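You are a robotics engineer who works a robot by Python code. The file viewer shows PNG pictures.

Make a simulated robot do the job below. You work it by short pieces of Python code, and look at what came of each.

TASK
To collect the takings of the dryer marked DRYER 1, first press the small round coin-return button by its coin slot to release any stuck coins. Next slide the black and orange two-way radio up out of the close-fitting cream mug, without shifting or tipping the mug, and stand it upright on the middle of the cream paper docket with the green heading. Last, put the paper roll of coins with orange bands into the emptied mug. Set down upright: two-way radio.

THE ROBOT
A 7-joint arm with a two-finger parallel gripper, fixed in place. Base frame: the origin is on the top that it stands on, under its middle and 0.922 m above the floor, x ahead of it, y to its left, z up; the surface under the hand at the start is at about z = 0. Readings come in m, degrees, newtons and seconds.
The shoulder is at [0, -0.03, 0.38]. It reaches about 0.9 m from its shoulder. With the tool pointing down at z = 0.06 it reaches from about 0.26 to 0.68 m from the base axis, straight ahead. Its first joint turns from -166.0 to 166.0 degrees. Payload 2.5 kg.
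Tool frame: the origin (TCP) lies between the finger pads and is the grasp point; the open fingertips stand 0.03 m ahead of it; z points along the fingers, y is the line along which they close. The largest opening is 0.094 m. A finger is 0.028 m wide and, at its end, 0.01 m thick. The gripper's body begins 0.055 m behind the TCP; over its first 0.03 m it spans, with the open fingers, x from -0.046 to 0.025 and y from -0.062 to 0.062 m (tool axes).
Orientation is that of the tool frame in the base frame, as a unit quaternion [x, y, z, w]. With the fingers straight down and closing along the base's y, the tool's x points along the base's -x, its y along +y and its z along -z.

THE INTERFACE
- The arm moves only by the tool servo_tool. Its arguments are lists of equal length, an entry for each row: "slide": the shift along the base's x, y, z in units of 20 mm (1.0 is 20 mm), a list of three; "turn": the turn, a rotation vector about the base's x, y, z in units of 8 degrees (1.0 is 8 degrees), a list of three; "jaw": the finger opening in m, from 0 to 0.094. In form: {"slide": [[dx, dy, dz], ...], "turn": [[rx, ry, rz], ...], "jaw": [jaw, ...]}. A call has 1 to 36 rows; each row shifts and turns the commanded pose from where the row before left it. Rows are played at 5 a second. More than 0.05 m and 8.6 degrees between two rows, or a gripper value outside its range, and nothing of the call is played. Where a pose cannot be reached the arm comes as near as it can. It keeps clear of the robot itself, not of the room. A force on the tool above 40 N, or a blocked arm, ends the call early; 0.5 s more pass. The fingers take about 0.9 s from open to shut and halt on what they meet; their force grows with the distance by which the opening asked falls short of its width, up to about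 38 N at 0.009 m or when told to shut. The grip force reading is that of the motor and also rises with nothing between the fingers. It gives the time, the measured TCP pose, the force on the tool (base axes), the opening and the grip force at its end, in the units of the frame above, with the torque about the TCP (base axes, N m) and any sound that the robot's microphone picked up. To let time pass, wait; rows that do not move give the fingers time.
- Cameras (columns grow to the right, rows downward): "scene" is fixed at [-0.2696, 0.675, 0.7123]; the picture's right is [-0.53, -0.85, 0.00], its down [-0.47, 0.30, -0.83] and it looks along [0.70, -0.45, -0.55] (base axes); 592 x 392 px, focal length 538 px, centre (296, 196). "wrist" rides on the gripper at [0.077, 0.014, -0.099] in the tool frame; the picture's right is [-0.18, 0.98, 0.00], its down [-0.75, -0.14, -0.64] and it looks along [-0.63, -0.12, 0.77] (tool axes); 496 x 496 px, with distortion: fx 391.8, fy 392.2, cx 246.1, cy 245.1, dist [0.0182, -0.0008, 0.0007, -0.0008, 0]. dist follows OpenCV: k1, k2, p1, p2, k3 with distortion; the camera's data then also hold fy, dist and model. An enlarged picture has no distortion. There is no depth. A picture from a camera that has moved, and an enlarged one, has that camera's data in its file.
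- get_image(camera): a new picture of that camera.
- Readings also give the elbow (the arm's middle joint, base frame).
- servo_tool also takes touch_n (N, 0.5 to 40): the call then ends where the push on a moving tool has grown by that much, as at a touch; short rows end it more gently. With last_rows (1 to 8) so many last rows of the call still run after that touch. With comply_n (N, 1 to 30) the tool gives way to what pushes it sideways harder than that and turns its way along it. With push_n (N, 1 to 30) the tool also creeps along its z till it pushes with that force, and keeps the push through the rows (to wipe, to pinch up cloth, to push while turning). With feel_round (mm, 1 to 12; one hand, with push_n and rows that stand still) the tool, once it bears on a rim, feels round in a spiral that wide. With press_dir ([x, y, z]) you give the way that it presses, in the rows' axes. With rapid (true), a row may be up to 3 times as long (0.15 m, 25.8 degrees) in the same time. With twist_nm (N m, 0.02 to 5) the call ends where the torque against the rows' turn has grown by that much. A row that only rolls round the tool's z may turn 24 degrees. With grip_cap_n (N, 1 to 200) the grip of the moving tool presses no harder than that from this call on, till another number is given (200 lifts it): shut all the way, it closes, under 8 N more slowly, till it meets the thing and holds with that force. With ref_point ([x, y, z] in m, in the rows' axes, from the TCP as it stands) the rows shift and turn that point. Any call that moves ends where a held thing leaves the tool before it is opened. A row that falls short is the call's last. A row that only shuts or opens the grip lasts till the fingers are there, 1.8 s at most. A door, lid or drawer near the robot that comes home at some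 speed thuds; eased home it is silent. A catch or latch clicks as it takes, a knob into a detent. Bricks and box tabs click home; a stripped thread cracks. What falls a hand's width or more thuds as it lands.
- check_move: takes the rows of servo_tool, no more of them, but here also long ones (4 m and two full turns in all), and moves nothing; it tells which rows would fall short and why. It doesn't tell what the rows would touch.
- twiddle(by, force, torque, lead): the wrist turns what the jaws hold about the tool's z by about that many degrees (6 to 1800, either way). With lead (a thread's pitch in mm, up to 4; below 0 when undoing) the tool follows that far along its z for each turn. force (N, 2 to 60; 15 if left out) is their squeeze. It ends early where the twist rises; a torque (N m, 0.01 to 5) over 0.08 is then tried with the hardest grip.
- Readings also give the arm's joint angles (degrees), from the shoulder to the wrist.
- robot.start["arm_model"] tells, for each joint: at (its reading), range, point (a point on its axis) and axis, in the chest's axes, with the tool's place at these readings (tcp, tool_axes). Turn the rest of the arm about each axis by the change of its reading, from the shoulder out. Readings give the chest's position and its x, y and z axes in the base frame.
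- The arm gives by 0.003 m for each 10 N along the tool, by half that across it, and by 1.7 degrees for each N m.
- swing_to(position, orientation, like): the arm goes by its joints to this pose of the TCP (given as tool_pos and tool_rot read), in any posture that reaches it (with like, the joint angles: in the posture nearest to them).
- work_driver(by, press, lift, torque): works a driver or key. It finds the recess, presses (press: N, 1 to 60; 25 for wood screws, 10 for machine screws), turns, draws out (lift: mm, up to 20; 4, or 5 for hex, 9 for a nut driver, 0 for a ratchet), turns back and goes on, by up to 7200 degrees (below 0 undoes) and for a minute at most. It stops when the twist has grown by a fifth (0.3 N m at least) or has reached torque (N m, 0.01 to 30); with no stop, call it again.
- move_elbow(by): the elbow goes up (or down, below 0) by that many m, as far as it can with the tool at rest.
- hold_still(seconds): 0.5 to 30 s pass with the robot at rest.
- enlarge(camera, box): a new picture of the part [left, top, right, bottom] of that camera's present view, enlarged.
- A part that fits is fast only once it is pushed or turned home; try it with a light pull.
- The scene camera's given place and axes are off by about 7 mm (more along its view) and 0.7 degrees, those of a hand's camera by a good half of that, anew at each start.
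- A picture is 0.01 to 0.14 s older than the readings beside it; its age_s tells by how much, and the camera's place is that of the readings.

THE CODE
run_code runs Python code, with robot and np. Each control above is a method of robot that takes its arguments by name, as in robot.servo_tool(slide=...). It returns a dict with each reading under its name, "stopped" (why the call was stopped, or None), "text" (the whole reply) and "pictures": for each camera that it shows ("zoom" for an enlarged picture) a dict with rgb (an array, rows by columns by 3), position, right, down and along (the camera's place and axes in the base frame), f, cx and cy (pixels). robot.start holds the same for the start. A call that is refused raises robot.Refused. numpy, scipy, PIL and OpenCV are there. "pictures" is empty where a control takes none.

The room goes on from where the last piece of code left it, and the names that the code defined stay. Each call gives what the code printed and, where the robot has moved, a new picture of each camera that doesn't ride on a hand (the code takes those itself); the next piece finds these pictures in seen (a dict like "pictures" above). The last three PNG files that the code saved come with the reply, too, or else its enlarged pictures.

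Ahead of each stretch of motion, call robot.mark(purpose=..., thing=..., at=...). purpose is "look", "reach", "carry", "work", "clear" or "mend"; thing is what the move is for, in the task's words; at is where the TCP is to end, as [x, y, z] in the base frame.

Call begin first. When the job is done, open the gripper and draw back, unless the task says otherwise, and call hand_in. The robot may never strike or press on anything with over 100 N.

Request:
begin()

```text
The code runs in /workdir/runs/start0.
clock: 0.0
tool_pos: [0.3343, 0.3194, 0.3577]
tool_rot: [-0.001, 1.0, 0.0, 0.0]
force: [0.5, 0.0, 0.1]
moment: [0.01, 0.0, -0.01]
gripper_width: 0.0939
grasp_force: 0.1
joint angles: [-46.5, 24.5, -0.3, 96.5, 0.1, 59.0, 46.2]
elbow: [0.1273, 0.1045, 0.693]
chest position: [0.001, -0.0009, 0.3815]
chest axes: [[1.0, 0.0002, 0.0], [-0.0002, 1.0, 0.0], [0.0, 0.0, 1.0]]
at 0 s; pictures: scene
```

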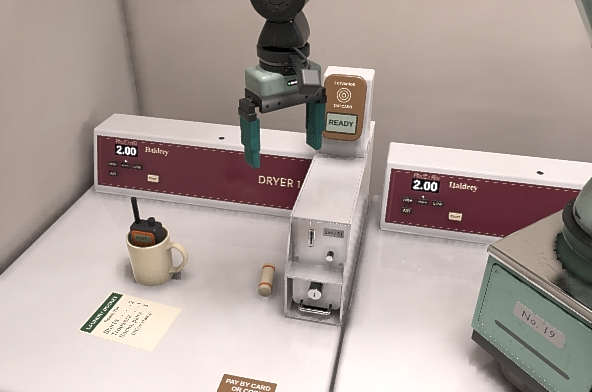

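```python
from PIL import Image
import cv2
print(robot.start.keys())
print(robot.start['arm_model'])
def save(p,name,scale=1):
    im=Image.fromarray(p['rgb'])
    if scale!=1: im=im.resize((int(im.width*scale),int(im.height*scale)),Image.LANCZOS)
    im.save(name)
def info(p): return {k:v for k,v in p.items() if k!='rgb'}
S0=robot.start['pictures']['scene']
print(info(S0))
w=robot.get_image(camera='wrist'); W0=w['pictures']['wrist']; print(info(W0)); save(W0,'w0.png',2)
z=robot.enlarge(camera='scene',box=[70,180,230,360]); Z1=z['pictures']['zoom']; print(info(Z1),Z1['rgb'].shape); save(Z1,'z1.png')
z=robot.enlarge(camera='scene',box=[240,195,380,335]); Z2=z['pictures']['zoom']; print(info(Z2)); save(Z2,'z2.png')
```

```text
dict_keys(['stopped', 'text', 'clock', 'tool_pos', 'tool_rot', 'force', 'moment', 'gripper_width', 'grasp_force', 'joint angles', 'elbow', 'chest position', 'chest axes', 'pictures', 'arm_model'])
{'at': [-46.49, 24.53, -0.27, 96.45, 0.13, 59.0, 46.17], 'range': [[-164.0, 164.0], [-84.0, 118.0], [-147.0, 147.0], [2.0, 147.0], [-164.0, 164.0], [-115.0, 115.0], [-172.0, 172.0]], 'point': [[0.0, -0.03, -0.11], [0.0, -0.03, 0.0], [0.0314, 0.003, 0.0998], [0.128, 0.1046, 0.3172], [0.2028, 0.1827, 0.2958], [0.3337, 0.3191, 0.1822], [0.3337, 0.3191, 0.1122]], 'axis': [[0.0, 0.0, -1.0], [-0.7253, 0.6884, 0.0], [0.2858, 0.3011, 0.9097], [-0.7223, 0.6915, -0.002], [0.5936, 0.6186, -0.5148], [-0.7215, 0.6924, 0.0], [0.0002, 0.0001, -1.0]], 'slides': [False, False, False, False, False, False, False], 'tcp': [0.3338, 0.3191, -0.0228], 'tool_axes': [[-1.0, -0.0002, -0.0002], [-0.0002, 1.0, 0.0001], [0.0002, 0.0001, -1.0]]}
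{'position': array([-0.2696,  0.675 ,  0.7123]), 'right': array([-0.5343, -0.8453,  0.    ]), 'down': array([-0.467 ,  0.2952, -0.8335]), 'along': array([ 0.7046, -0.4454, -0.5525]), 'f': 538.5, 'cx': 296.0, 'cy': 196.0, 'age_s': 0.126}
{'position': array([0.2559, 0.3336, 0.4567]), 'right': array([0.1833, 0.9831, 0.001 ]), 'down': array([ 0.7534, -0.141 ,  0.6423]), 'along': array([ 0.6316, -0.117 , -0.7664]), 'f': 391.8, 'cx': 246.1, 'cy': 245.1, 'fy': 392.2, 'dist': array([ 0.0182, -0.0008,  0.0007, -0.0008,  0.    ]), 'model': 'radial', 'age_s': 0.115}
{'position': array([-0.2696,  0.675 ,  0.7123]), 'right': array([-0.5343, -0.8453,  0.    ]), 'down': array([-0.467 ,  0.2952, -0.8335]), 'along': array([ 0.7046, -0.4454, -0.5525]), 'f': 1172.7, 'cx': 614.0, 'cy': 34.8, 'age_s': 0.126} (392, 592, 3)
{'position': array([-0.2696,  0.675 ,  0.7123]), 'right': array([-0.5343, -0.8453,  0.    ]), 'down': array([-0.467 ,  0.2952, -0.8335]), 'along': array([ 0.7046, -0.4454, -0.5525]), 'f': 1507.8, 'cx': 256.8, 'cy': 2.8, 'age_s': 0.126}
at 0 s; pictures: w0.png, z1.png, z2.png
```

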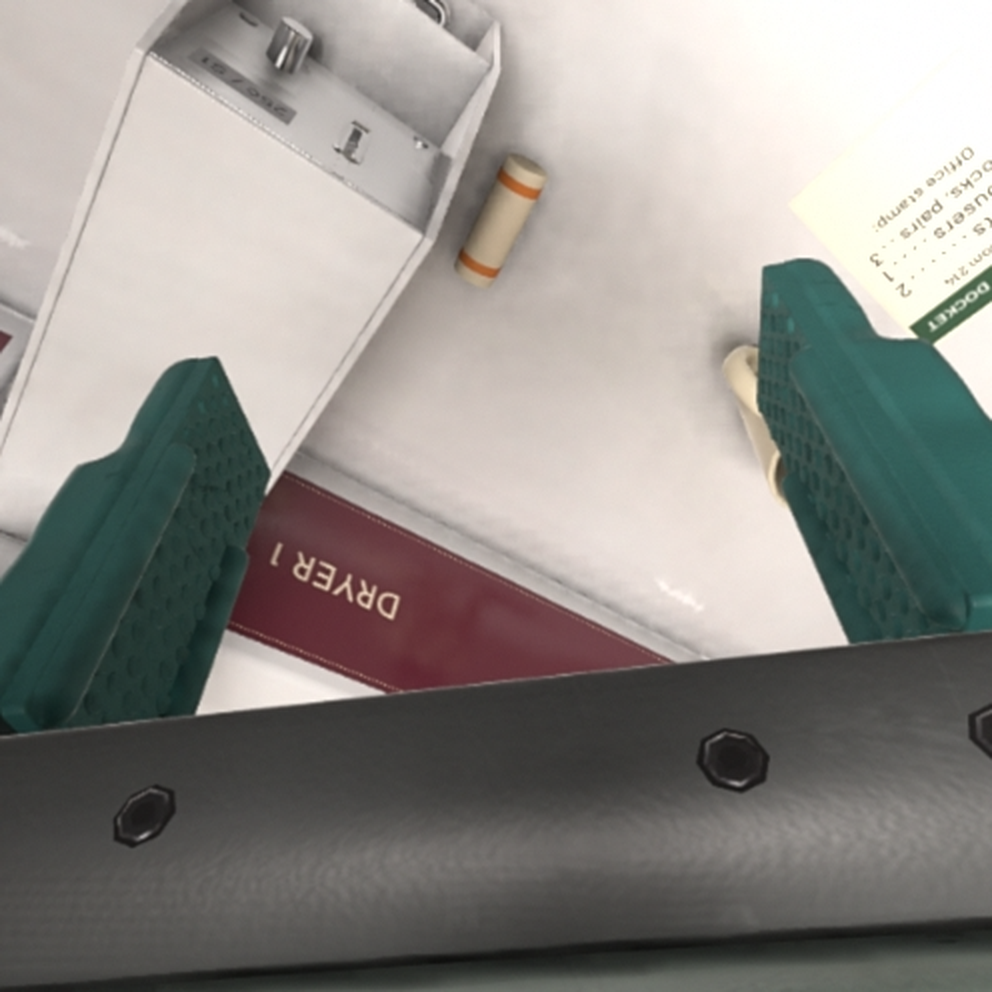

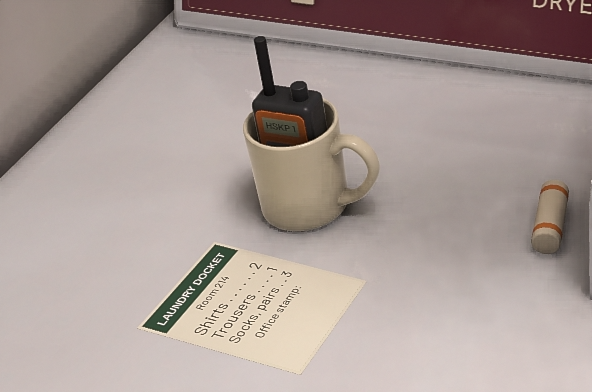

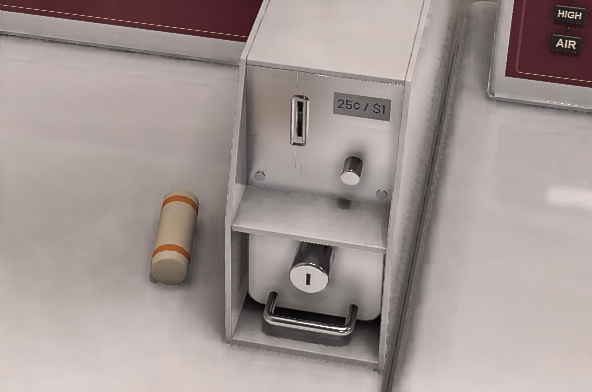

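```python
def zoom(cam,box,name=None):
    p=robot.enlarge(camera=cam,box=box)['pictures']['zoom']
    if name: save(p,name,2)
    return p
def ray(p,u,v):
    if 'dist' in p and p['dist'] is not None:
        K=np.array([[p['f'],0,p['cx']],[0,p.get('fy',p['f']),p['cy']],[0,0,1]])
        x,y=cv2.undistortPoints(np.array([[[u,v]]],float),K,np.array(p['dist']))[0,0]
    else:
        x=(u-p['cx'])/p['f']; y=(v-p['cy'])/p.get('fy',p['f'])
    d=x*np.array(p['right'])+y*np.array(p['down'])+np.array(p['along'])
    return np.array(p['position']),d/np.linalg.norm(d)
def onz(p,u,v,z=0):
    o,d=ray(p,u,v); return o+d*(z-o[2])/d[2]
def tri(*obs):
    A=np.zeros((3,3));b=np.zeros(3);R=[]
    for p,u,v in obs:
        o,d=ray(p,u,v);M=np.eye(3)-np.outer(d,d);A+=M;b+=M@o;R.append((o,M))
    X=np.linalg.solve(A,b)
    return X,[float(np.linalg.norm(M@(X-o))) for o,M in R]
def proj(p,X):
    d=np.array(X)-p['position'];x=d@p['right']/(d@p['along']);y=d@p['down']/(d@p['along'])
    if 'dist' in p and p['dist'] is not None:
        k1,k2,p1,p2,k3=p['dist'];r2=x*x+y*y;c=1+k1*r2+k2*r2*r2
        x,y=x*c+2*p1*x*y+p2*(r2+2*x*x),y*c+p1*(r2+2*y*y)+2*p2*x*y
    return np.array([p['cx']+p['f']*x,p['cy']+p.get('fy',p['f'])*y])
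np.set_printoptions(precision=4,suppress=True)
ZB=zoom('scene',[275,205,374,271],'a.png'); print(info(ZB))
ZM=zoom('scene',[85,192,232,290],'b.png'); print(info(ZM))
WB=zoom('wrist',[60,0,280,220],'c.png'); print(info(WB))
```

```text
{'position': array([-0.2696,  0.675 ,  0.7123]), 'right': array([-0.5343, -0.8453,  0.    ]), 'down': array([-0.467 ,  0.2952, -0.8335]), 'along': array([ 0.7046, -0.4454, -0.5525]), 'f': 3198.4, 'cx': 126.7, 'cy': -53.5, 'age_s': 0.126}
{'position': array([-0.2696,  0.675 ,  0.7123]), 'right': array([-0.5343, -0.8453,  0.    ]), 'down': array([-0.467 ,  0.2952, -0.8335]), 'along': array([ 0.7046, -0.4454, -0.5525]), 'f': 2154.0, 'cx': 846.0, 'cy': 16.0, 'age_s': 0.126}
{'position': array([0.2559, 0.3336, 0.4567]), 'right': array([0.1833, 0.9831, 0.001 ]), 'down': array([ 0.7534, -0.141 ,  0.6423]), 'along': array([ 0.6316, -0.117 , -0.7664]), 'f': 887.1, 'cx': 419.1, 'cy': 551.8, 'age_s': 0.115}
at 0 s; pictures: a.png, b.png, c.png
```

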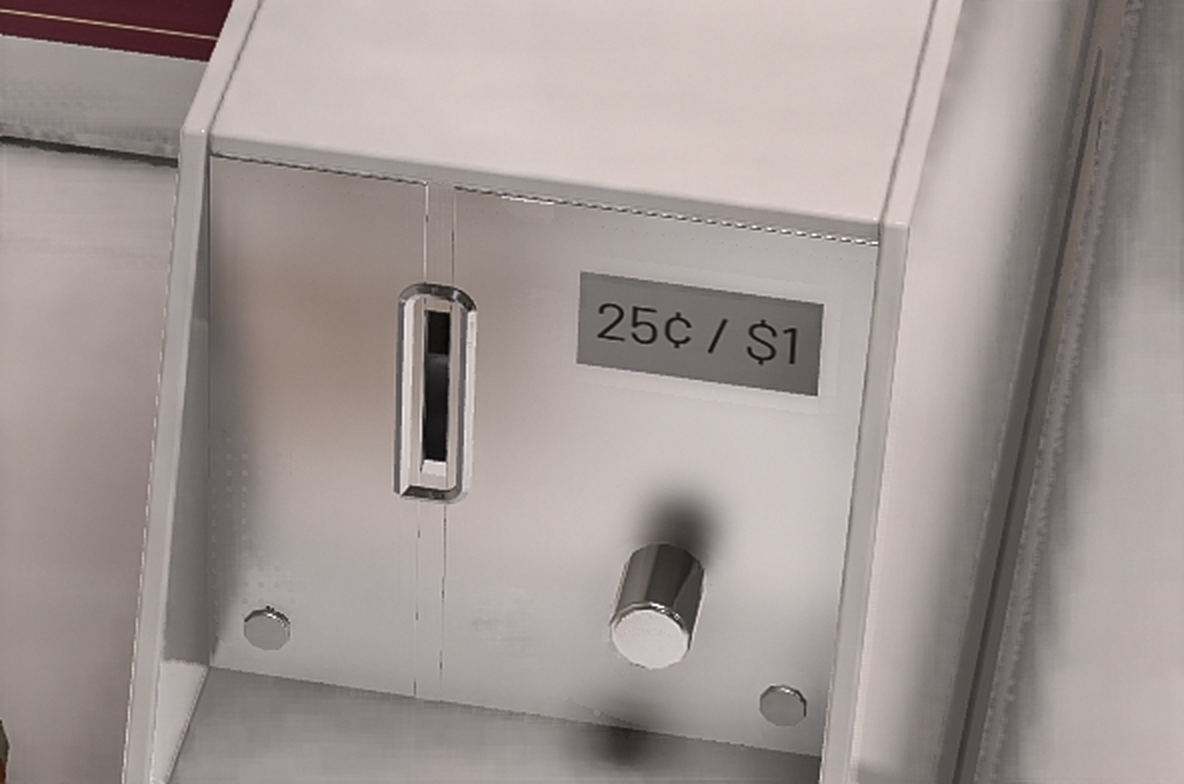

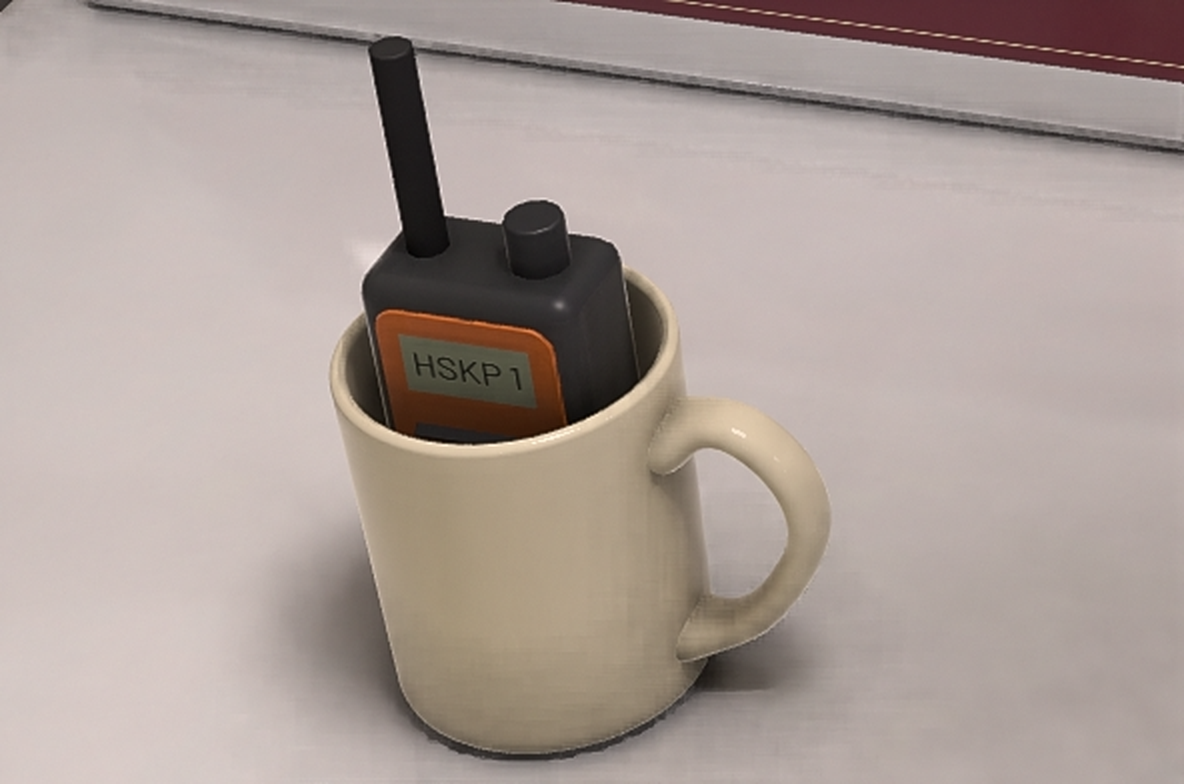

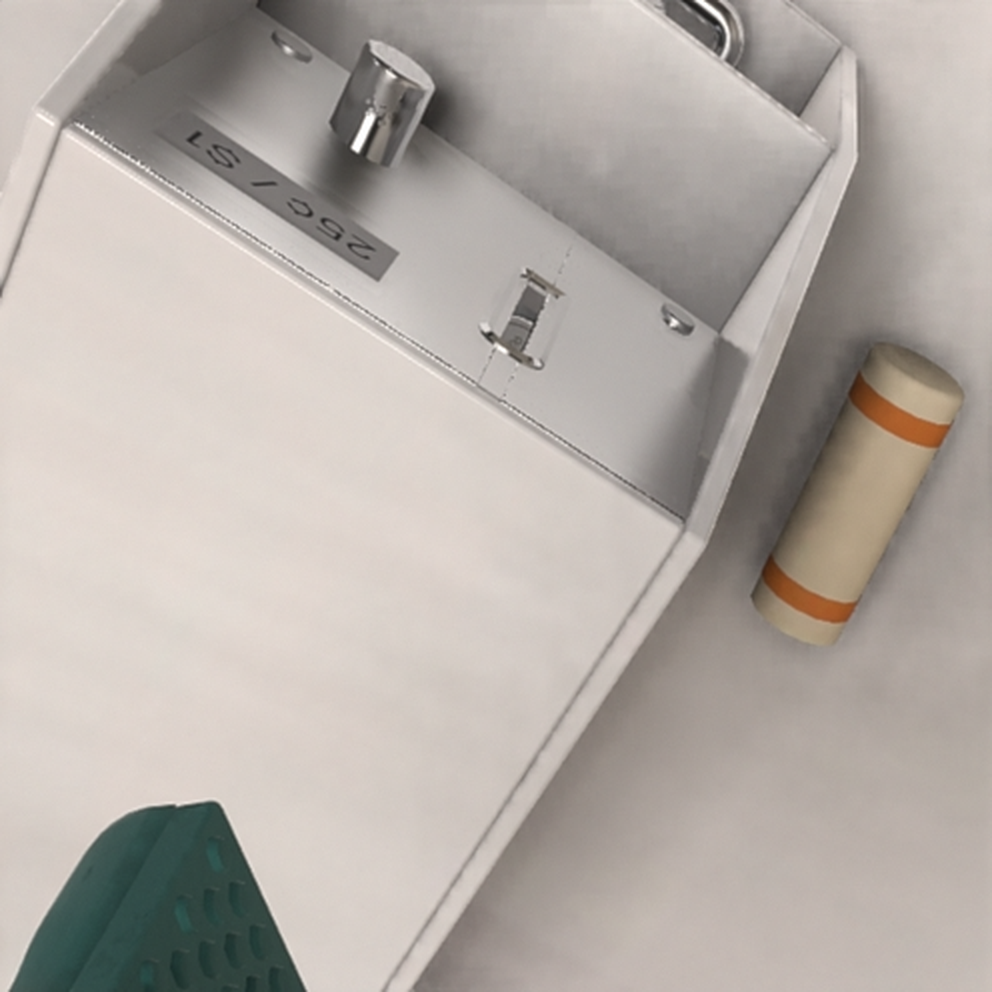

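```python
pts={'btn':((650,638),(401,63)),'screwL':((267,629),(678,317)),'screwR':((783,706),(293,44)),
'labTL':((581,271),(380,282)),'labBL':((577,362),(399,254)),'labTR':((824,304),(156,133)),'labBR':((818,396),(183,110)),
'faceTL':((212,155),(685,520)),'faceTR':((878,243),(76,123)),'faceBL':((210,667),(722,333)),'slotT':((438,290),(510,350)),'slotB':((430,495),(543,282))}
P={}
for k,(a,b) in pts.items():
    X,e=tri((ZB,a[0]/2,a[1]/2),(WB,b[0]/2,b[1]/2));P[k]=X;print(k,X,np.round(e,4))
X,e=tri((Z2,170,268),(WB,915/2,368/2));print('roll near end',X,e)
X,e=tri((Z1,366,280),(W0,789/2,205/2));print('docket corner',X,e)
for uv in [(366,280),(300,374),(138,327),(216,243)]: print(onz(Z1,*uv,0))
print(onz(W0,789/2,205/2,0))
F=np.array([P[k] for k in P if k not in('btn','slotT','slotB')]);c=F.mean(0);n=np.linalg.svd(F-c)[2][2];print(c,n,(F-c)@n,(P['btn']-c)@n)
print('box bottom',onz(Z2,225,342),onz(Z2,385,366))
print('mug bottom front',onz(ZM,550/2,755/2))
```

```text
btn [0.2986 0.2498 0.1147] [0.0012 0.0012]
screwL [0.3518 0.2823 0.0935] [0.0021 0.0021]
screwR [0.295  0.2272 0.094 ] [0.0009 0.0009]
labTL [0.3194 0.2493 0.1672] [0.0013 0.0013]
labBL [0.3196 0.2492 0.1508] [0.0012 0.0012]
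labTR [0.2941 0.2247 0.1675] [0.0008 0.0008]
labBR [0.2942 0.2243 0.151 ] [0.0005 0.0005]
faceTL [0.3592 0.2874 0.1783] [0.0024 0.0024]
faceTR [0.2896 0.2189 0.1788] [0.0004 0.0004]
faceBL [0.3585 0.2887 0.0843] [0.0026 0.0026]
slotT [0.3342 0.2641 0.1604] [0.0016 0.0016]
slotB [0.3341 0.2648 0.1234] [0.0016 0.0016]
roll near end [ 0.3995  0.3246 -0.0017] [0.0025085075985117086, 0.0025085075985117004]
docket corner [ 0.4525  0.4732 -0.0115] [0.004661678863873334, 0.004661678863873441]
[0.436  0.4742 0.    ]
[0.37  0.555 0.   ]
[0.4848 0.6481 0.    ]
[0.547  0.5671 0.    ]
[0.4515 0.4732 0.    ]
[0.3201 0.2502 0.1406] [ 0.6978 -0.716  -0.0176] [-0.0001 -0.0002 -0.0004  0.0002 -0.0004  0.0003 -0.      0.0004  0.0002] -0.014282046577730929
box bottom [0.3183 0.3274 0.    ] [0.2473 0.2531 0.    ]
mug bottom front [0.5203 0.4983 0.    ]
at 0 s; pictures: none, as the robot has not moved
```

```python
ZG=zoom('scene',[200,45,390,175],'a.png'); print(info(ZG))
ZR=zoom('scene',[230,250,350,330],'b.png'); print(info(ZR))
ZA=zoom('scene',[0,90,400,392],'c.png'); print(info(ZA))
```

```text
{'position': array([-0.2696,  0.675 ,  0.7123]), 'right': array([-0.5343, -0.8453,  0.    ]), 'down': array([-0.467 ,  0.2952, -0.8335]), 'along': array([ 0.7046, -0.4454, -0.5525]), 'f': 1623.8, 'cx': 299.0, 'cy': 455.3, 'age_s': 0.126}
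{'position': array([-0.2696,  0.675 ,  0.7123]), 'right': array([-0.5343, -0.8453,  0.    ]), 'down': array([-0.467 ,  0.2952, -0.8335]), 'along': array([ 0.7046, -0.4454, -0.5525]), 'f': 2638.7, 'cx': 325.4, 'cy': -264.6, 'age_s': 0.126}
{'position': array([-0.2696,  0.675 ,  0.7123]), 'right': array([-0.5343, -0.8453,  0.    ]), 'down': array([-0.467 ,  0.2952, -0.8335]), 'along': array([ 0.7046, -0.4454, -0.5525]), 'f': 699.0, 'cx': 384.2, 'cy': 137.6, 'age_s': 0.126}
at 0 s; pictures: a.png, b.png, c.png
```

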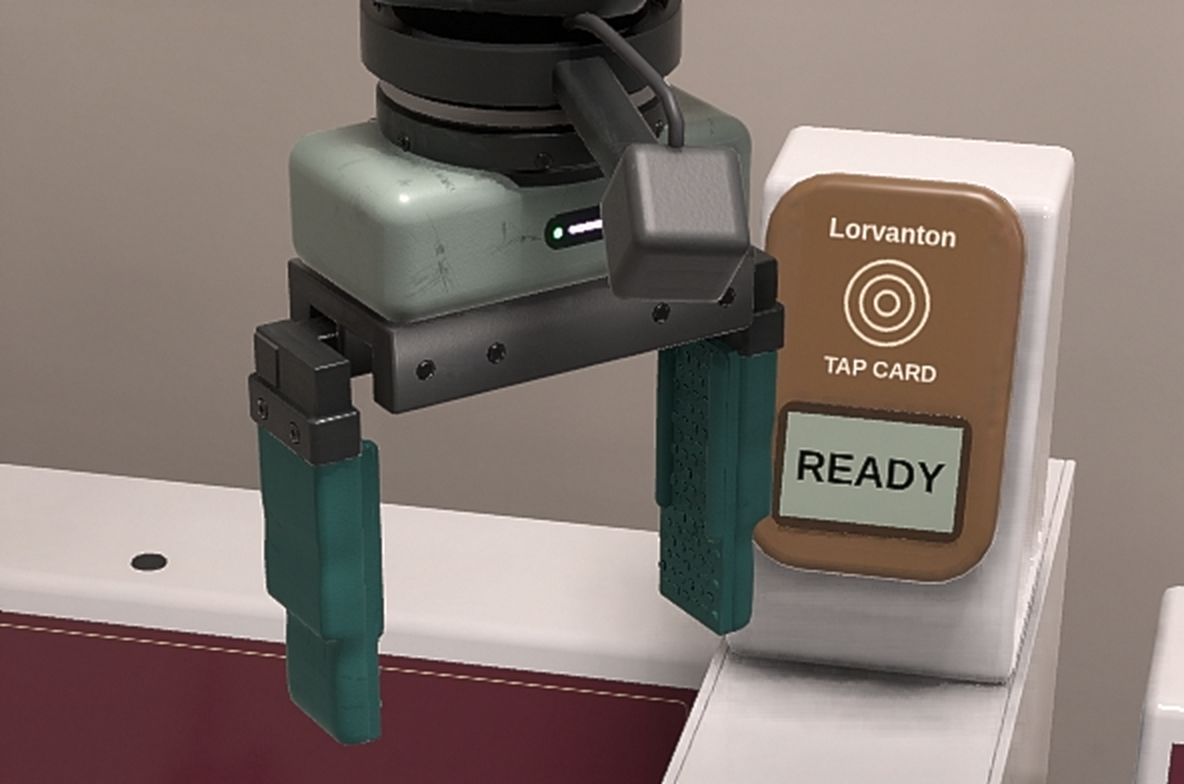

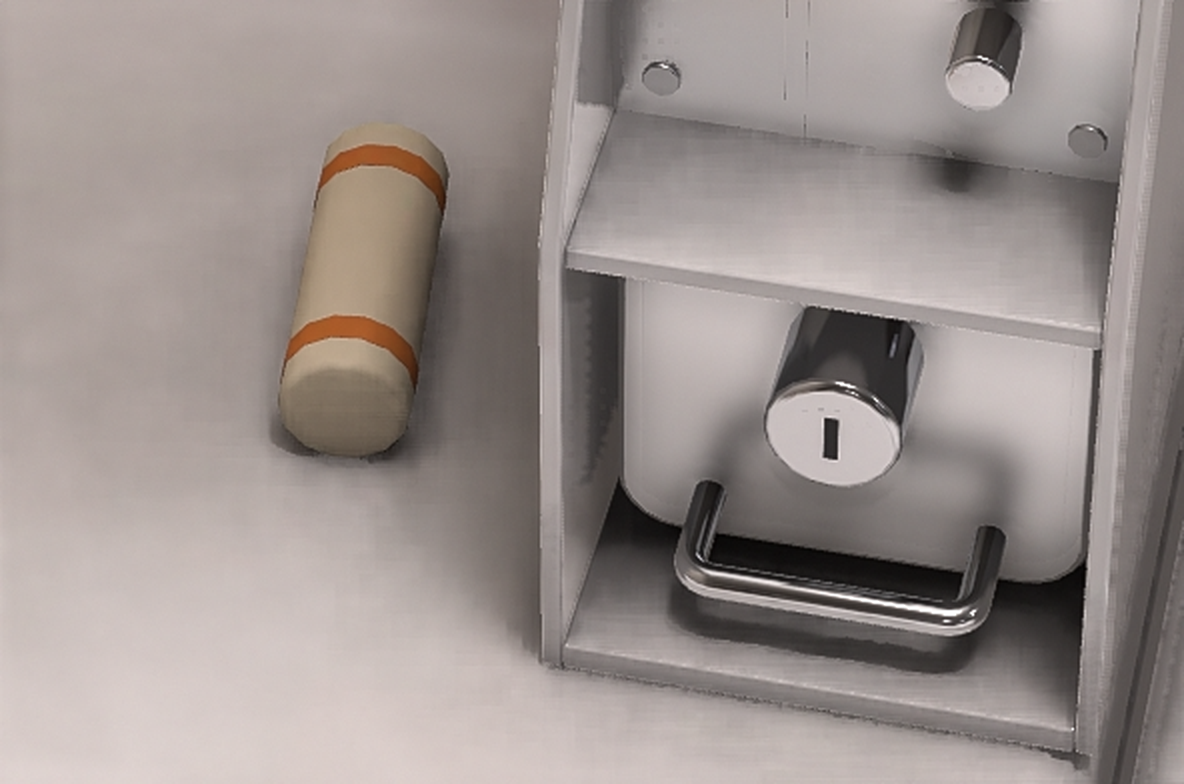

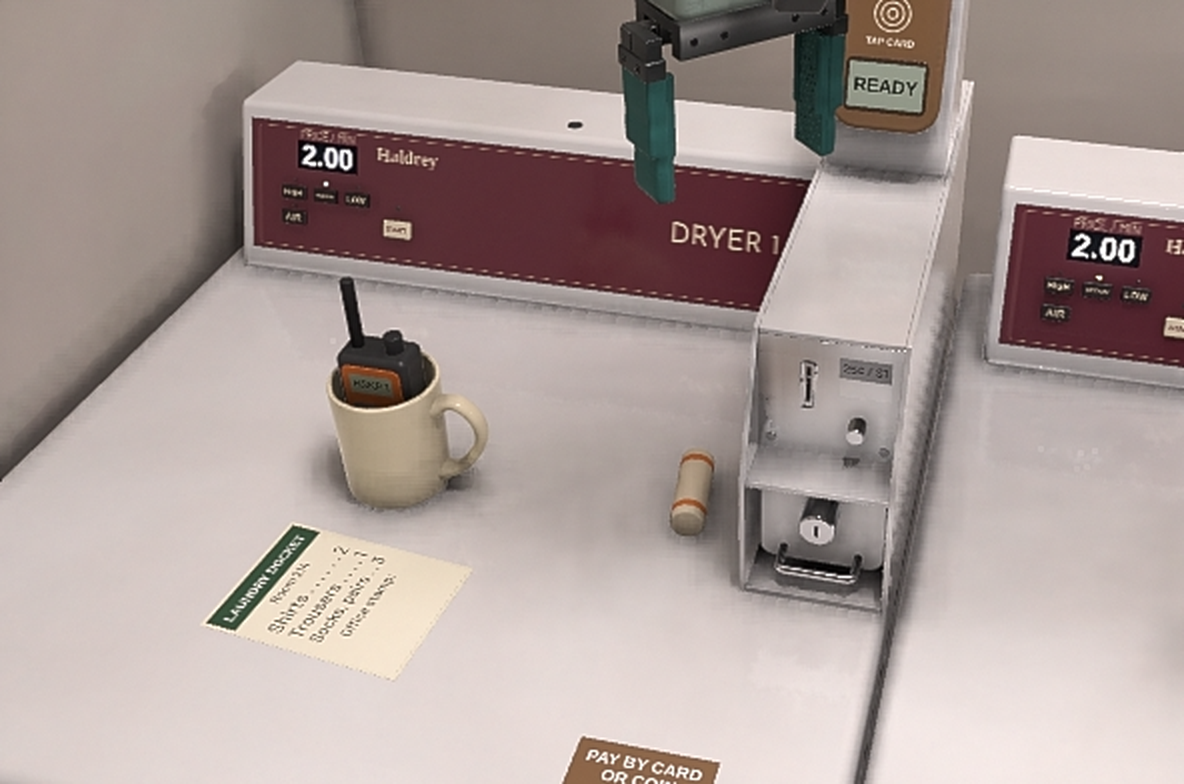

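```python
from scipy.spatial.transform import Rotation as Ro
from PIL import ImageDraw
T0=np.array(robot.start['tool_pos']);R0=Ro.from_quat(robot.start['tool_rot']).as_matrix()
def overlay(p,polys,name,scale=2,col=(255,0,0)):
    im=Image.fromarray(p['rgb']);im=im.resize((im.width*scale,im.height*scale),Image.LANCZOS);d=ImageDraw.Draw(im)
    for poly in polys:
        q=[tuple(proj(p,X)*scale) for X in poly]
        if len(q)==1: d.ellipse([q[0][0]-3,q[0][1]-3,q[0][0]+3,q[0][1]+3],outline=col)
        else: d.line(q,fill=col)
    im.save(name)
def fingers(T,R,w):
    out=[]
    for s in(-1,1):
        y=s*w/2;y2=s*(w/2+.01)
        out.append([T+R@np.array(v) for v in [(-.014,y,-.055),(-.014,y,.03),(.014,y,.03),(.014,y,-.055)]])
        out.append([T+R@np.array(v) for v in [(-.014,y,.03),(-.014,y2,.03),(.014,y2,.03),(.014,y,.03)]])
    return out
overlay(ZG,fingers(T0,R0,.094)+[[T0+R0@np.array([.077,.014,-.099])]],'a.png')
overlay(W0,fingers(T0,R0,.094),'b.png')
WD=zoom('wrist',[330,20,496,260],'c.png'); print(info(WD))
```

```text
{'position': array([0.2559, 0.3336, 0.4567]), 'right': array([0.1833, 0.9831, 0.001 ]), 'down': array([ 0.7534, -0.141 ,  0.6423]), 'along': array([ 0.6316, -0.117 , -0.7664]), 'f': 814.4, 'cx': -25.5, 'cy': 465.0, 'age_s': 0.115}
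at 0 s; pictures: a.png, b.png, c.png
```

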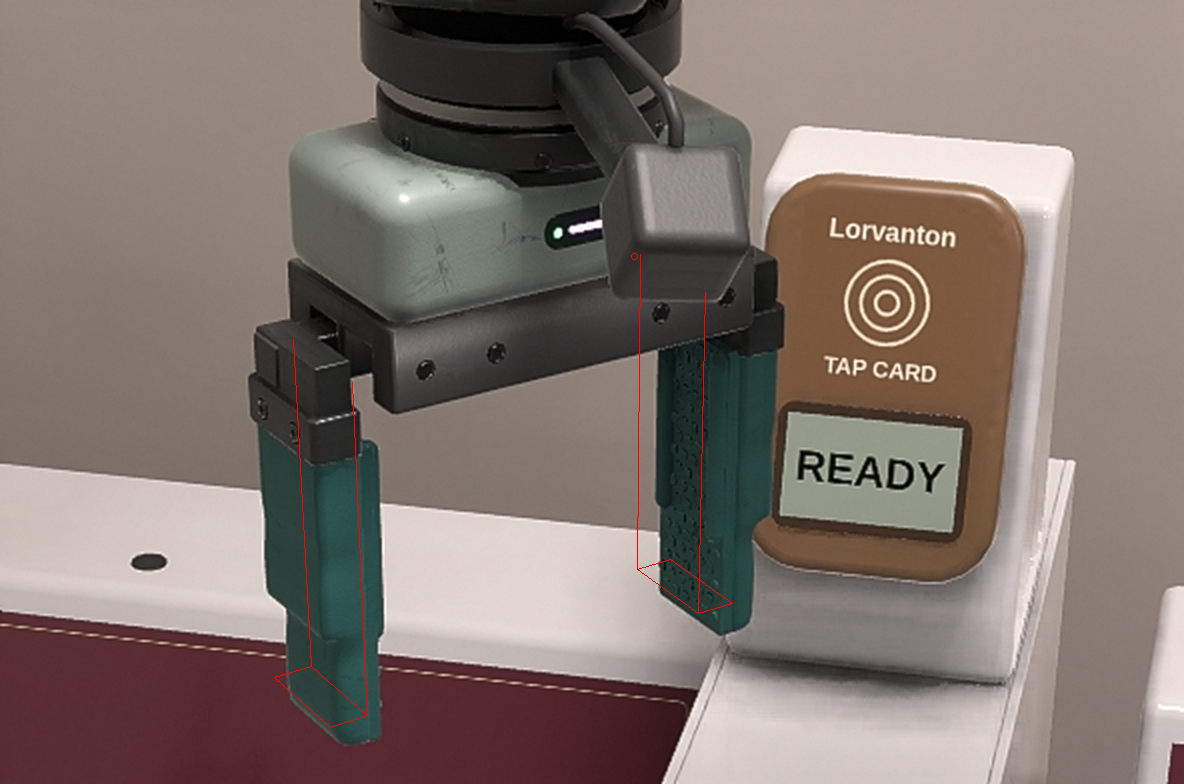

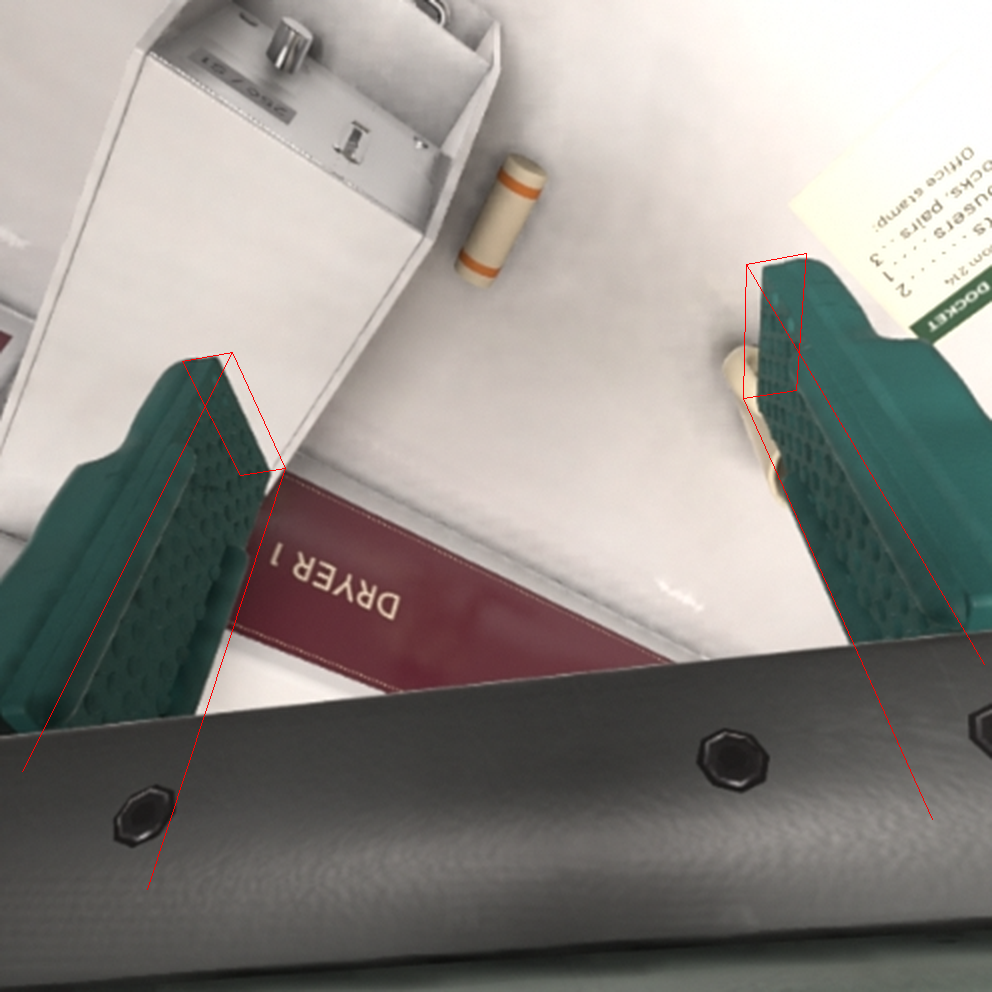

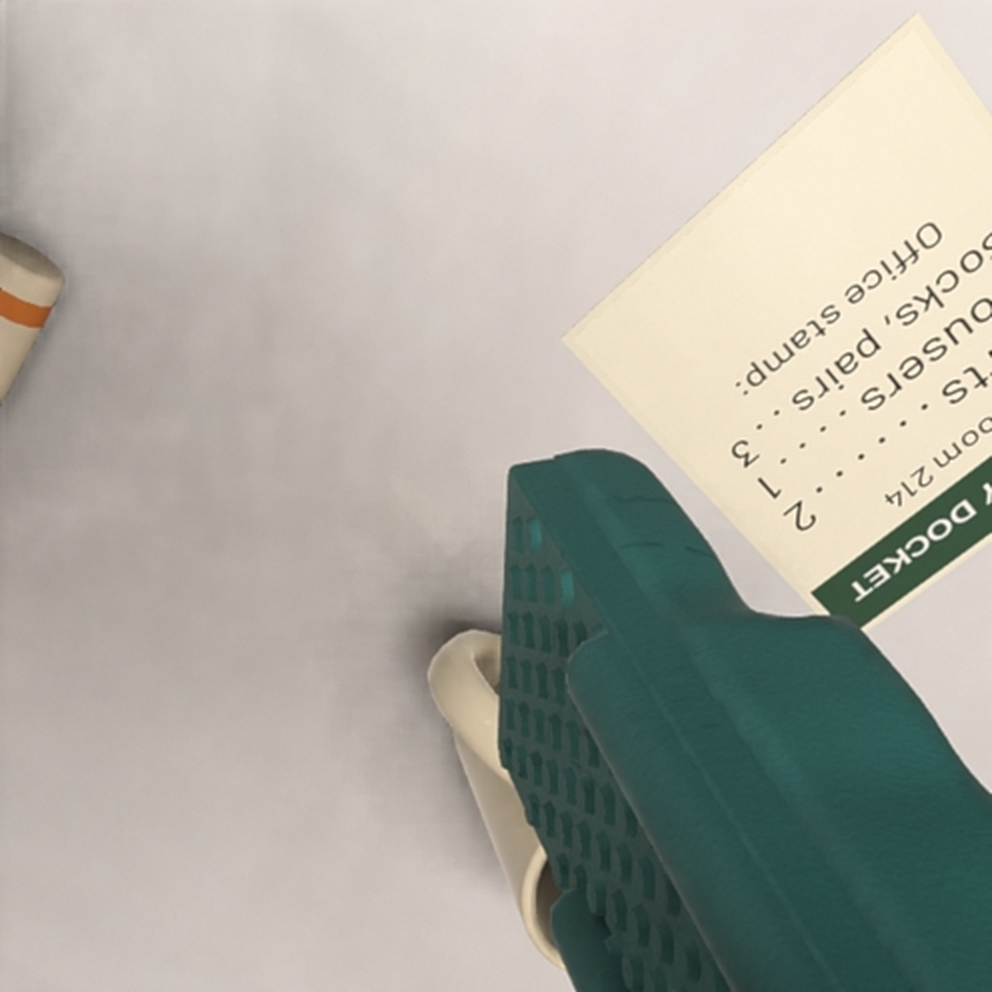

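```python
from scipy.optimize import least_squares
def tag(p,kind,T=None,R=None):
    p['kind']=kind;p['T']=T;p['R']=R;return p
for p in (S0,Z1,Z2,ZB,ZM,ZG,ZR,ZA): tag(p,'s',T0,R0)
for p in (W0,WB,WD): tag(p,'w',T0,R0)
CAL=np.zeros(12)
def cor(p,cal=None):
    cal=CAL if cal is None else cal
    c=cal[:6] if p['kind']=='s' else cal[6:]
    M=np.array([p['right'],p['down'],p['along']]).T
    M2=M@Ro.from_rotvec(c[3:]).as_matrix()
    q=dict(p);q['position']=p['position']+M@c[:3];q['right'],q['down'],q['along']=M2.T
    return q
OBS={k:[(ZB,a[0]/2,a[1]/2),(WB,b[0]/2,b[1]/2)] for k,(a,b) in pts.items() if k not in('slotT','slotB')}
OBS['dk1']=[(Z1,366,280),(WD,562/2,339/2)]
OBS['dk2']=[(Z1,300,374),(WD,918/2,13/2)]
OBS['dkg']=[(Z1,238.5,249.5),(WD,811/2,592/2)]
OBS['shelfL']=[(ZR,567/2,252/2),(WB,833/2,150/2)]
ONZ={'dk1':0.0005,'dk2':0.0005,'dkg':0.0005}
# finger tip inner corners: (pic,u,v,sx,sy,width)
FOBS=[(W0,763/2,267/2,1,1,.094),(W0,757/2,409/2,-1,1,.094),(W0,217/2,356/2,1,-1,.094),(W0,271/2,475/2,-1,-1,.094),
      (ZG,381/2,738/2,1,1,.094),(ZG,722/2,635/2,1,-1,.094),(ZG,660/2,591/2,-1,-1,.094)]
def bundle(verbose=True):
    global CAL,PT,FP
    names=list(OBS);X0=[tri(*[(cor(p),u,v) for p,u,v in OBS[k]])[0] for k in names]
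    def res(x):
        cal=x[:12];g,hw,tz,z0=x[12:16];r=list(cal/np.array([.005,.005,.008,.009,.009,.009,.003,.003,.004,.005,.005,.005]))
        r+=[(g-.001)/.001,(hw-.014)/.0007,(tz-.03)/.001,z0/.003]
        cache={}
        def C(p):
            if id(p) not in cache: cache[id(p)]=cor(p,cal)
            return cache[id(p)]
        for i,k in enumerate(names):
            X=x[16+3*i:19+3*i]
            for p,u,v in OBS[k]:
                s=np.hypot(.7,p['f']*(.0004 if p['kind']=='s' else .0012))
                r+=list((proj(C(p),X)-[u,v])/s)
            if k in ONZ: r.append((X[2]-z0-ONZ[k])/.0003)
        for p,u,v,sx,sy,w in FOBS:
            X=p['T']+p['R']@np.array([sx*hw,sy*(w/2+g),tz]);r+=list((proj(C(p),X)-[u,v])/1.5)
        return np.array(r)
    s=least_squares(res,np.r_[CAL,.001,.014,.03,0,np.ravel(X0)],x_scale=.01,loss='soft_l1',f_scale=2)
    CAL=s.x[:12];FP=s.x[12:16];PT={k:s.x[16+3*i:19+3*i] for i,k in enumerate(names)}
    if verbose:
        print('cal',CAL,'fp',FP,'cost',s.cost,'max',np.abs(s.fun).max())
        for k in PT: print(k,PT[k],[np.round(proj(cor(p),PT[k])-[u,v],1).tolist() for p,u,v in OBS[k]])
bundle()
print([onz(cor(Z1),*uv,FP[3]) for uv in [(366,280),(300,374),(138,327),(216,243)]])
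AM=robot.start['arm_model'];CH=np.array(robot.start['chest position'])
def fk(q,allp=False):
    R=np.eye(3);t=np.zeros(3);ps=[]
    for i in range(7):
        a=np.array(AM['axis'][i]);a/=np.linalg.norm(a);pt=np.array(AM['point'][i])
        ps.append(R@pt+t+CH)
        Ri=Ro.from_rotvec(a*np.radians(q[i]-AM['at'][i])).as_matrix()
        t=R@(pt-Ri@pt)+t;R=R@Ri
    T=R@np.array(AM['tcp'])+t+CH;Rt=R@np.array(AM['tool_axes']).T
    return (T,Rt,ps) if allp else (T,Rt)
print(fk(robot.start['joint angles']))
```

```text
cal [-0.0023  0.0005  0.0032  0.0084 -0.0025 -0.0018 -0.0002 -0.0012  0.0043
  0.0023  0.003  -0.0052] fp [ 0.0012  0.0141  0.0295 -0.0018] cost 4.872016465973045 max 1.0737115779217206
btn [0.2986 0.2545 0.127 ] [[0.3, -0.0], [0.2, 0.0]]
screwL [0.3496 0.2865 0.1069] [[0.3, 0.0], [0.3, 0.1]]
screwR [0.2951 0.2326 0.1071] [[0.2, -0.1], [0.2, 0.0]]
labTL [0.3179 0.2549 0.1796] [[-0.0, 0.0], [-0.0, -0.0]]
labBL [0.3182 0.2546 0.1634] [[0.6, -0.1], [0.5, 0.1]]
labTR [0.294  0.2309 0.1794] [[-0.9, 0.3], [-0.7, -0.0]]
labBR [0.2941 0.2302 0.1632] [[0.7, -0.2], [0.6, 0.0]]
faceTL [0.3558 0.2919 0.1906] [[-0.1, -0.0], [-0.0, -0.0]]
faceTR [0.2896 0.2253 0.1905] [[-0.1, 0.0], [-0.1, -0.0]]
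faceBL [0.3562 0.2926 0.0978] [[-0.5, -0.0], [-0.5, -0.2]]
dk1 [ 0.4498  0.4722 -0.0013] [[0.3, 0.0], [0.4, 0.2]]
dk2 [ 0.3825  0.5537 -0.0013] [[0.0, -0.1], [0.1, -0.1]]
dkg [ 0.5434  0.5522 -0.0013] [[-0.2, -0.0], [-0.3, -0.2]]
shelfL [0.3292 0.3191 0.0966] [[-0.5, -0.0], [-0.4, -0.2]]
[array([ 0.4504,  0.4722, -0.0018]), array([ 0.3829,  0.5536, -0.0018]), array([ 0.4986,  0.6476, -0.0018]), array([ 0.5624,  0.5661, -0.0018])]
(array([0.3348, 0.3178, 0.3587]), array([[-1.    ,  0.0004,  0.0004],
       [ 0.0004,  1.    , -0.0006],
       [-0.0004, -0.0006, -1.    ]]))
at 0 s; pictures: none, as the robot has not moved
```

```python
lv=PT['faceTL']-PT['faceTR'];lv[2]=0;lv/=np.linalg.norm(lv);pv=np.array([lv[1],-lv[0],0]);zv=np.array([0,0,1.]);print(lv,pv)
def L(X): return np.array([X@lv,X@pv,X[2]])
def B(l,p,z): return l*lv+p*pv+z*zv
for k in ['btn','faceTL','faceTR','shelfL']: print(k,L(PT[k]))
print('roll near',L(tri((cor(ZR),346/2,412/2),(cor(WB),916/2,368/2))[0]),L(onz(cor(WB),796/2,619/2,.011)),L(onz(cor(WB),916/2,368/2,.011)))
print('wall outer top',L(tri((cor(ZB),183/2,130/2),(cor(WB),706/2,543/2))[0]),L(onz(cor(ZR),540/2,663/2,-.001)))
def circ(c,r,n=72): 
    a=np.linspace(0,2*np.pi,n+1);return np.array(c)+r*np.c_[np.cos(a),np.sin(a),0*a]
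def dcurve(p,curve,uv):
    q=np.array([proj(p,X) for X in curve]);a=q[:-1];b=q[1:];out=[]
    for x in np.array(uv,float):
        t=np.clip(((x-a)*(b-a)).sum(1)/((b-a)**2).sum(1),0,1);out.append(np.linalg.norm(a+t[:,None]*(b-a)-x,axis=1).min())
    return np.array(out)
cZM=cor(ZM)
rim=np.array([(330,378),(345,330),(345,418),(400,449),(480,458),(560,446),(630,410),(672,360),(679,325),(660,285),(630,267)])/2
bot=np.array([(405,700),(440,733),(490,750),(550,752),(620,737),(680,700),(705,665)])/2
s=least_squares(lambda x:np.r_[dcurve(cZM,circ([x[0],x[1],x[2]],x[3]),rim),dcurve(cZM,circ([x[0],x[1],.003],x[4]),bot)],[.56,.49,.095,.04,.038],x_scale=.01)
print(s.x,s.fun,L(s.x[:3]));MUG=s.x
def onplane(p,u,v,X0,n):
    o,d=ray(p,u,v);return o+d*((X0-o)@n)/(d@n)
for k,uv in dict(antT=(391,47),antB=(428,246),knobT=(534,217),knobB=(540,263)).items(): print(k,L(onplane(cZM,uv[0]/2,uv[1]/2,MUG[:3],pv)))
for k,uv in dict(dTL=(398,334),dTR=(528,353),dBL=(408,388),dBR=(537,409)).items(): print(k,L(onplane(cZM,uv[0]/2,uv[1]/2,MUG[:3]-.019*pv,pv)))
cZG=cor(ZG)
for k,(uv,ax,val) in dict(railL=((394,413),2,-.055),railR=((752,328),2,-.055),railLx=((394,413),0,.02),railRx=((752,328),0,.02),railTop=((394,325),0,.02),step=((330,640),0,.014),blk=((315,462),0,.015),greenL=((400,200),0,.025),greenR=((750,140),0,.025),greenB=((291,160),1,.05)).items():
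    print(k,R0.T@(onplane(cZG,uv[0]/2,uv[1]/2,T0+R0[:,ax]*val,R0[:,ax])-T0))
```

```text
[0.7054 0.7088 0.    ] [ 0.7088 -0.7054  0.    ]
btn [0.391  0.0321 0.127 ]
faceTL [0.4579 0.0464 0.1906]
faceTR [0.364  0.0464 0.1905]
shelfL [0.4584 0.0083 0.0966]
roll near [0.5123 0.0508 0.009 ] [0.5234 0.1201 0.011 ] [0.5115 0.0504 0.011 ]
wall outer top [0.4618 0.0461 0.1944] [ 0.4634  0.005  -0.001 ]
[0.5668 0.4822 0.0944 0.0403 0.0385] [0.9501 0.6858 0.3739 0.631  0.1154 1.3228 0.5913 0.4025 0.1892 0.7463
 0.0003 0.8655 0.0897 0.2372 0.0158 0.9427 0.2367 1.649 ] [0.7416 0.0616 0.0944]
antT [0.7558 0.0616 0.1779]
antB [0.7564 0.0616 0.1225]
knobT [0.7277 0.0616 0.1353]
knobB [0.7283 0.0616 0.1222]
dTL [0.7564 0.0426 0.111 ]
dTR [0.724  0.0426 0.1109]
dBL [0.7566 0.0426 0.0953]
dBR [0.7244 0.0426 0.0947]
railL [ 0.0201  0.0447 -0.055 ]
railR [ 0.023  -0.0486 -0.055 ]
railLx [ 0.02    0.0447 -0.055 ]
railRx [ 0.02   -0.0507 -0.0534]
railTop [ 0.02    0.0439 -0.0754]
step [ 0.014   0.0602 -0.0003]
blk [ 0.015   0.0621 -0.0456]
greenL [ 0.025   0.0441 -0.1053]
greenR [ 0.025  -0.0452 -0.1013]
greenB [-0.013   0.05   -0.1034]
at 0 s; pictures: none, as the robot has not moved
```

```python
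from scipy.spatial.transform import Slerp, RotationSpline
from scipy.interpolate import CubicSpline, PchipInterpolator
ST=dict(robot.start)
def cur(): return np.array(ST['tool_pos']),Ro.from_quat(ST['tool_rot']).as_matrix()
def ori(h,tilt,cam_below=True):
    h=np.array(h,float);h/=np.linalg.norm(h);t=np.radians(tilt)
    z=np.sin(t)*h-np.cos(t)*zv;x=-np.cos(t)*h-np.sin(t)*zv
    if not cam_below:x=-x
    return np.array([x,np.cross(z,x),z]).T
def torows(Ts,Rs,J):
    sl=[((Ts[i+1]-Ts[i])/.02).tolist() for i in range(len(Ts)-1)]
    tu=[(np.degrees(Ro.from_matrix(Rs[i+1]@Rs[i].T).as_rotvec())/8).tolist() for i in range(len(Ts)-1)]
    return dict(slide=sl,turn=tu,jaw=[float(np.clip(j,0,.094)) for j in J])
def show(r):
    global ST
    ST=r
    print('t',r['clock'],'pos',r['tool_pos'],'L',L(np.array(r['tool_pos'])),'F',r['force'],'M',r['moment'],'w',r['gripper_width'],'g',r['grasp_force'],'q',r['joint angles'],'stopped',r['stopped'])
    ex=[k for k in r if k not in robot.start]
    if ex: print({k:r[k] for k in ex})
    return r
def chk(poses):
    T,R=cur();Ts=[T]+[p[0] for p in poses];Rs=[R]+[p[1] for p in poses]
    print(robot.check_move(**torows(Ts,Rs,[.05]*len(poses)))['text'])
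Rb=ori(pv,45);edge=np.array([-.014,0,.03]);Tb=PT['btn']-Rb@edge
DK=np.mean([onz(cor(Z1),*uv,-.001) for uv in [(366,280),(300,374),(138,327),(216,243)]],0);print(DK,L(DK))
print('panel',L(onz(cor(ZA),245/2,265/2,0)),L(onz(cor(ZA),750/2,327/2,0)))
pp=onz(cor(ZA),750/2,327/2,0);print(L(onplane(cor(ZA),245/2,100/2,pp,pv)),L(onplane(cor(ZA),790/2,160/2,pp,pv)))
print('DRYER D',L(tri((cor(ZA),673/2,222/2),(cor(W0),392/2,621/2))[0]))
for cb in (True,False):
  for tl in (30,40):
    Rr=ori(lv,tl,cb)
    print(cb,tl)
    chk([(Tb-.03*pv,Rb),(Tb+.01*pv,Rb),(B(.5,-.04,.24),Ro.from_matrix([Rb,Rr]).mean().as_matrix()),(B(.73,.0616,.13),Rr),(B(.73,.0616,.25),Rr),(DK-.01*lv+.25*zv,Rr),(DK-.01*lv+.125*zv,Rr)])
```

```text
[ 0.4728  0.56   -0.001 ] [ 0.7304 -0.0599 -0.001 ]
panel [1.0162 0.3074 0.    ] [0.5289 0.3138 0.    ]
[0.9811 0.3138 0.1721] [0.4944 0.3138 0.1707]
DRYER D [0.6059 0.3471 0.0781]
True 30
every row is in reach
True 40
every row is in reach
False 30
every row is in reach
False 40
every row is in reach
at 0 s; pictures: scene
```

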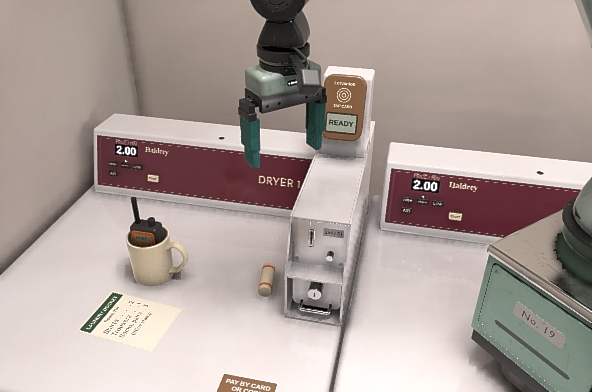

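```python
def plan(wps,jaw,v=.15,w=35,n=None,jawspan=(0,1),start=None,j0=None):
    """smooth path from the present pose through waypoints [(T,R),...]"""
    T,R=start or cur();Ts=np.array([T]+[p[0] for p in wps]);Rs=Ro.from_matrix([R]+[p[1] for p in wps])
    d=[max(np.linalg.norm(Ts[i+1]-Ts[i])/v,np.degrees((Rs[i+1]*Rs[i].inv()).magnitude())/w,1e-3) for i in range(len(wps))]
    t=np.r_[0,np.cumsum(d)];N=n or int(min(36,max(3,np.ceil(t[-1]*5/.75))))
    u=(np.arange(N)+.5)/N;sp=np.sin(np.pi/2*np.clip(np.minimum(u,1-u)/.3,0,1));s=np.clip(np.r_[0,np.cumsum(sp)]/sp.sum()*t[-1],0,t[-1])
    M=np.array([lv,pv,zv]);P_=PchipInterpolator(t,Ts@M.T)(s)@M
    rv=np.array([(Rs[i]*Rs[0].inv()).as_rotvec() for i in range(len(Ts))])
    Q=(Ro.from_rotvec(PchipInterpolator(t,rv)(s))*Rs[0]).as_matrix()
    j0=JAW if j0 is None else j0
    f=np.clip(((np.arange(N)+1)/N-jawspan[0])/(jawspan[1]-jawspan[0]),0,1)
    return P_,Q,j0+(jaw-j0)*f
def go(wps,jaw,v=.15,w=35,n=None,jawspan=(0,1),**kw):
    global JAW
    r=robot.servo_tool(**torows(*plan(wps,jaw,v,w,n,jawspan)),**kw);JAW=jaw
    return show(r)
def pic(cam,name=None,box=None):
    p=robot.enlarge(camera=cam,box=box)['pictures']['zoom'] if box else robot.get_image(camera=cam)['pictures'][cam]
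    tag(p,cam[0],*cur())
    if name: save(p,name,2)
    return p
JAW=.094
robot.mark(purpose='reach',thing='coin-return button',at=(Tb-.025*pv).tolist())
go([(Tb-.025*pv,Rb)],0,jawspan=(0,.6))
W1=pic('wrist','a.png');S1=pic('scene','b.png',[260,190,440,310])
```

```text
t 2.9 pos [0.2582, 0.2934, 0.1376] L [ 0.3901 -0.0239  0.1376] F [0.2, 0.2, -0.6] M [-0.03, -0.03, 0.0] w 0.0 g 29.6 q [-93.5, 57.2, -30.5, 108.8, -21.8, 41.8, 135.3] stopped None
{"joints allow a turn about the tool's z of": [60.0, -340.0]}
at 3 s; pictures: scene, a.png, b.png
```

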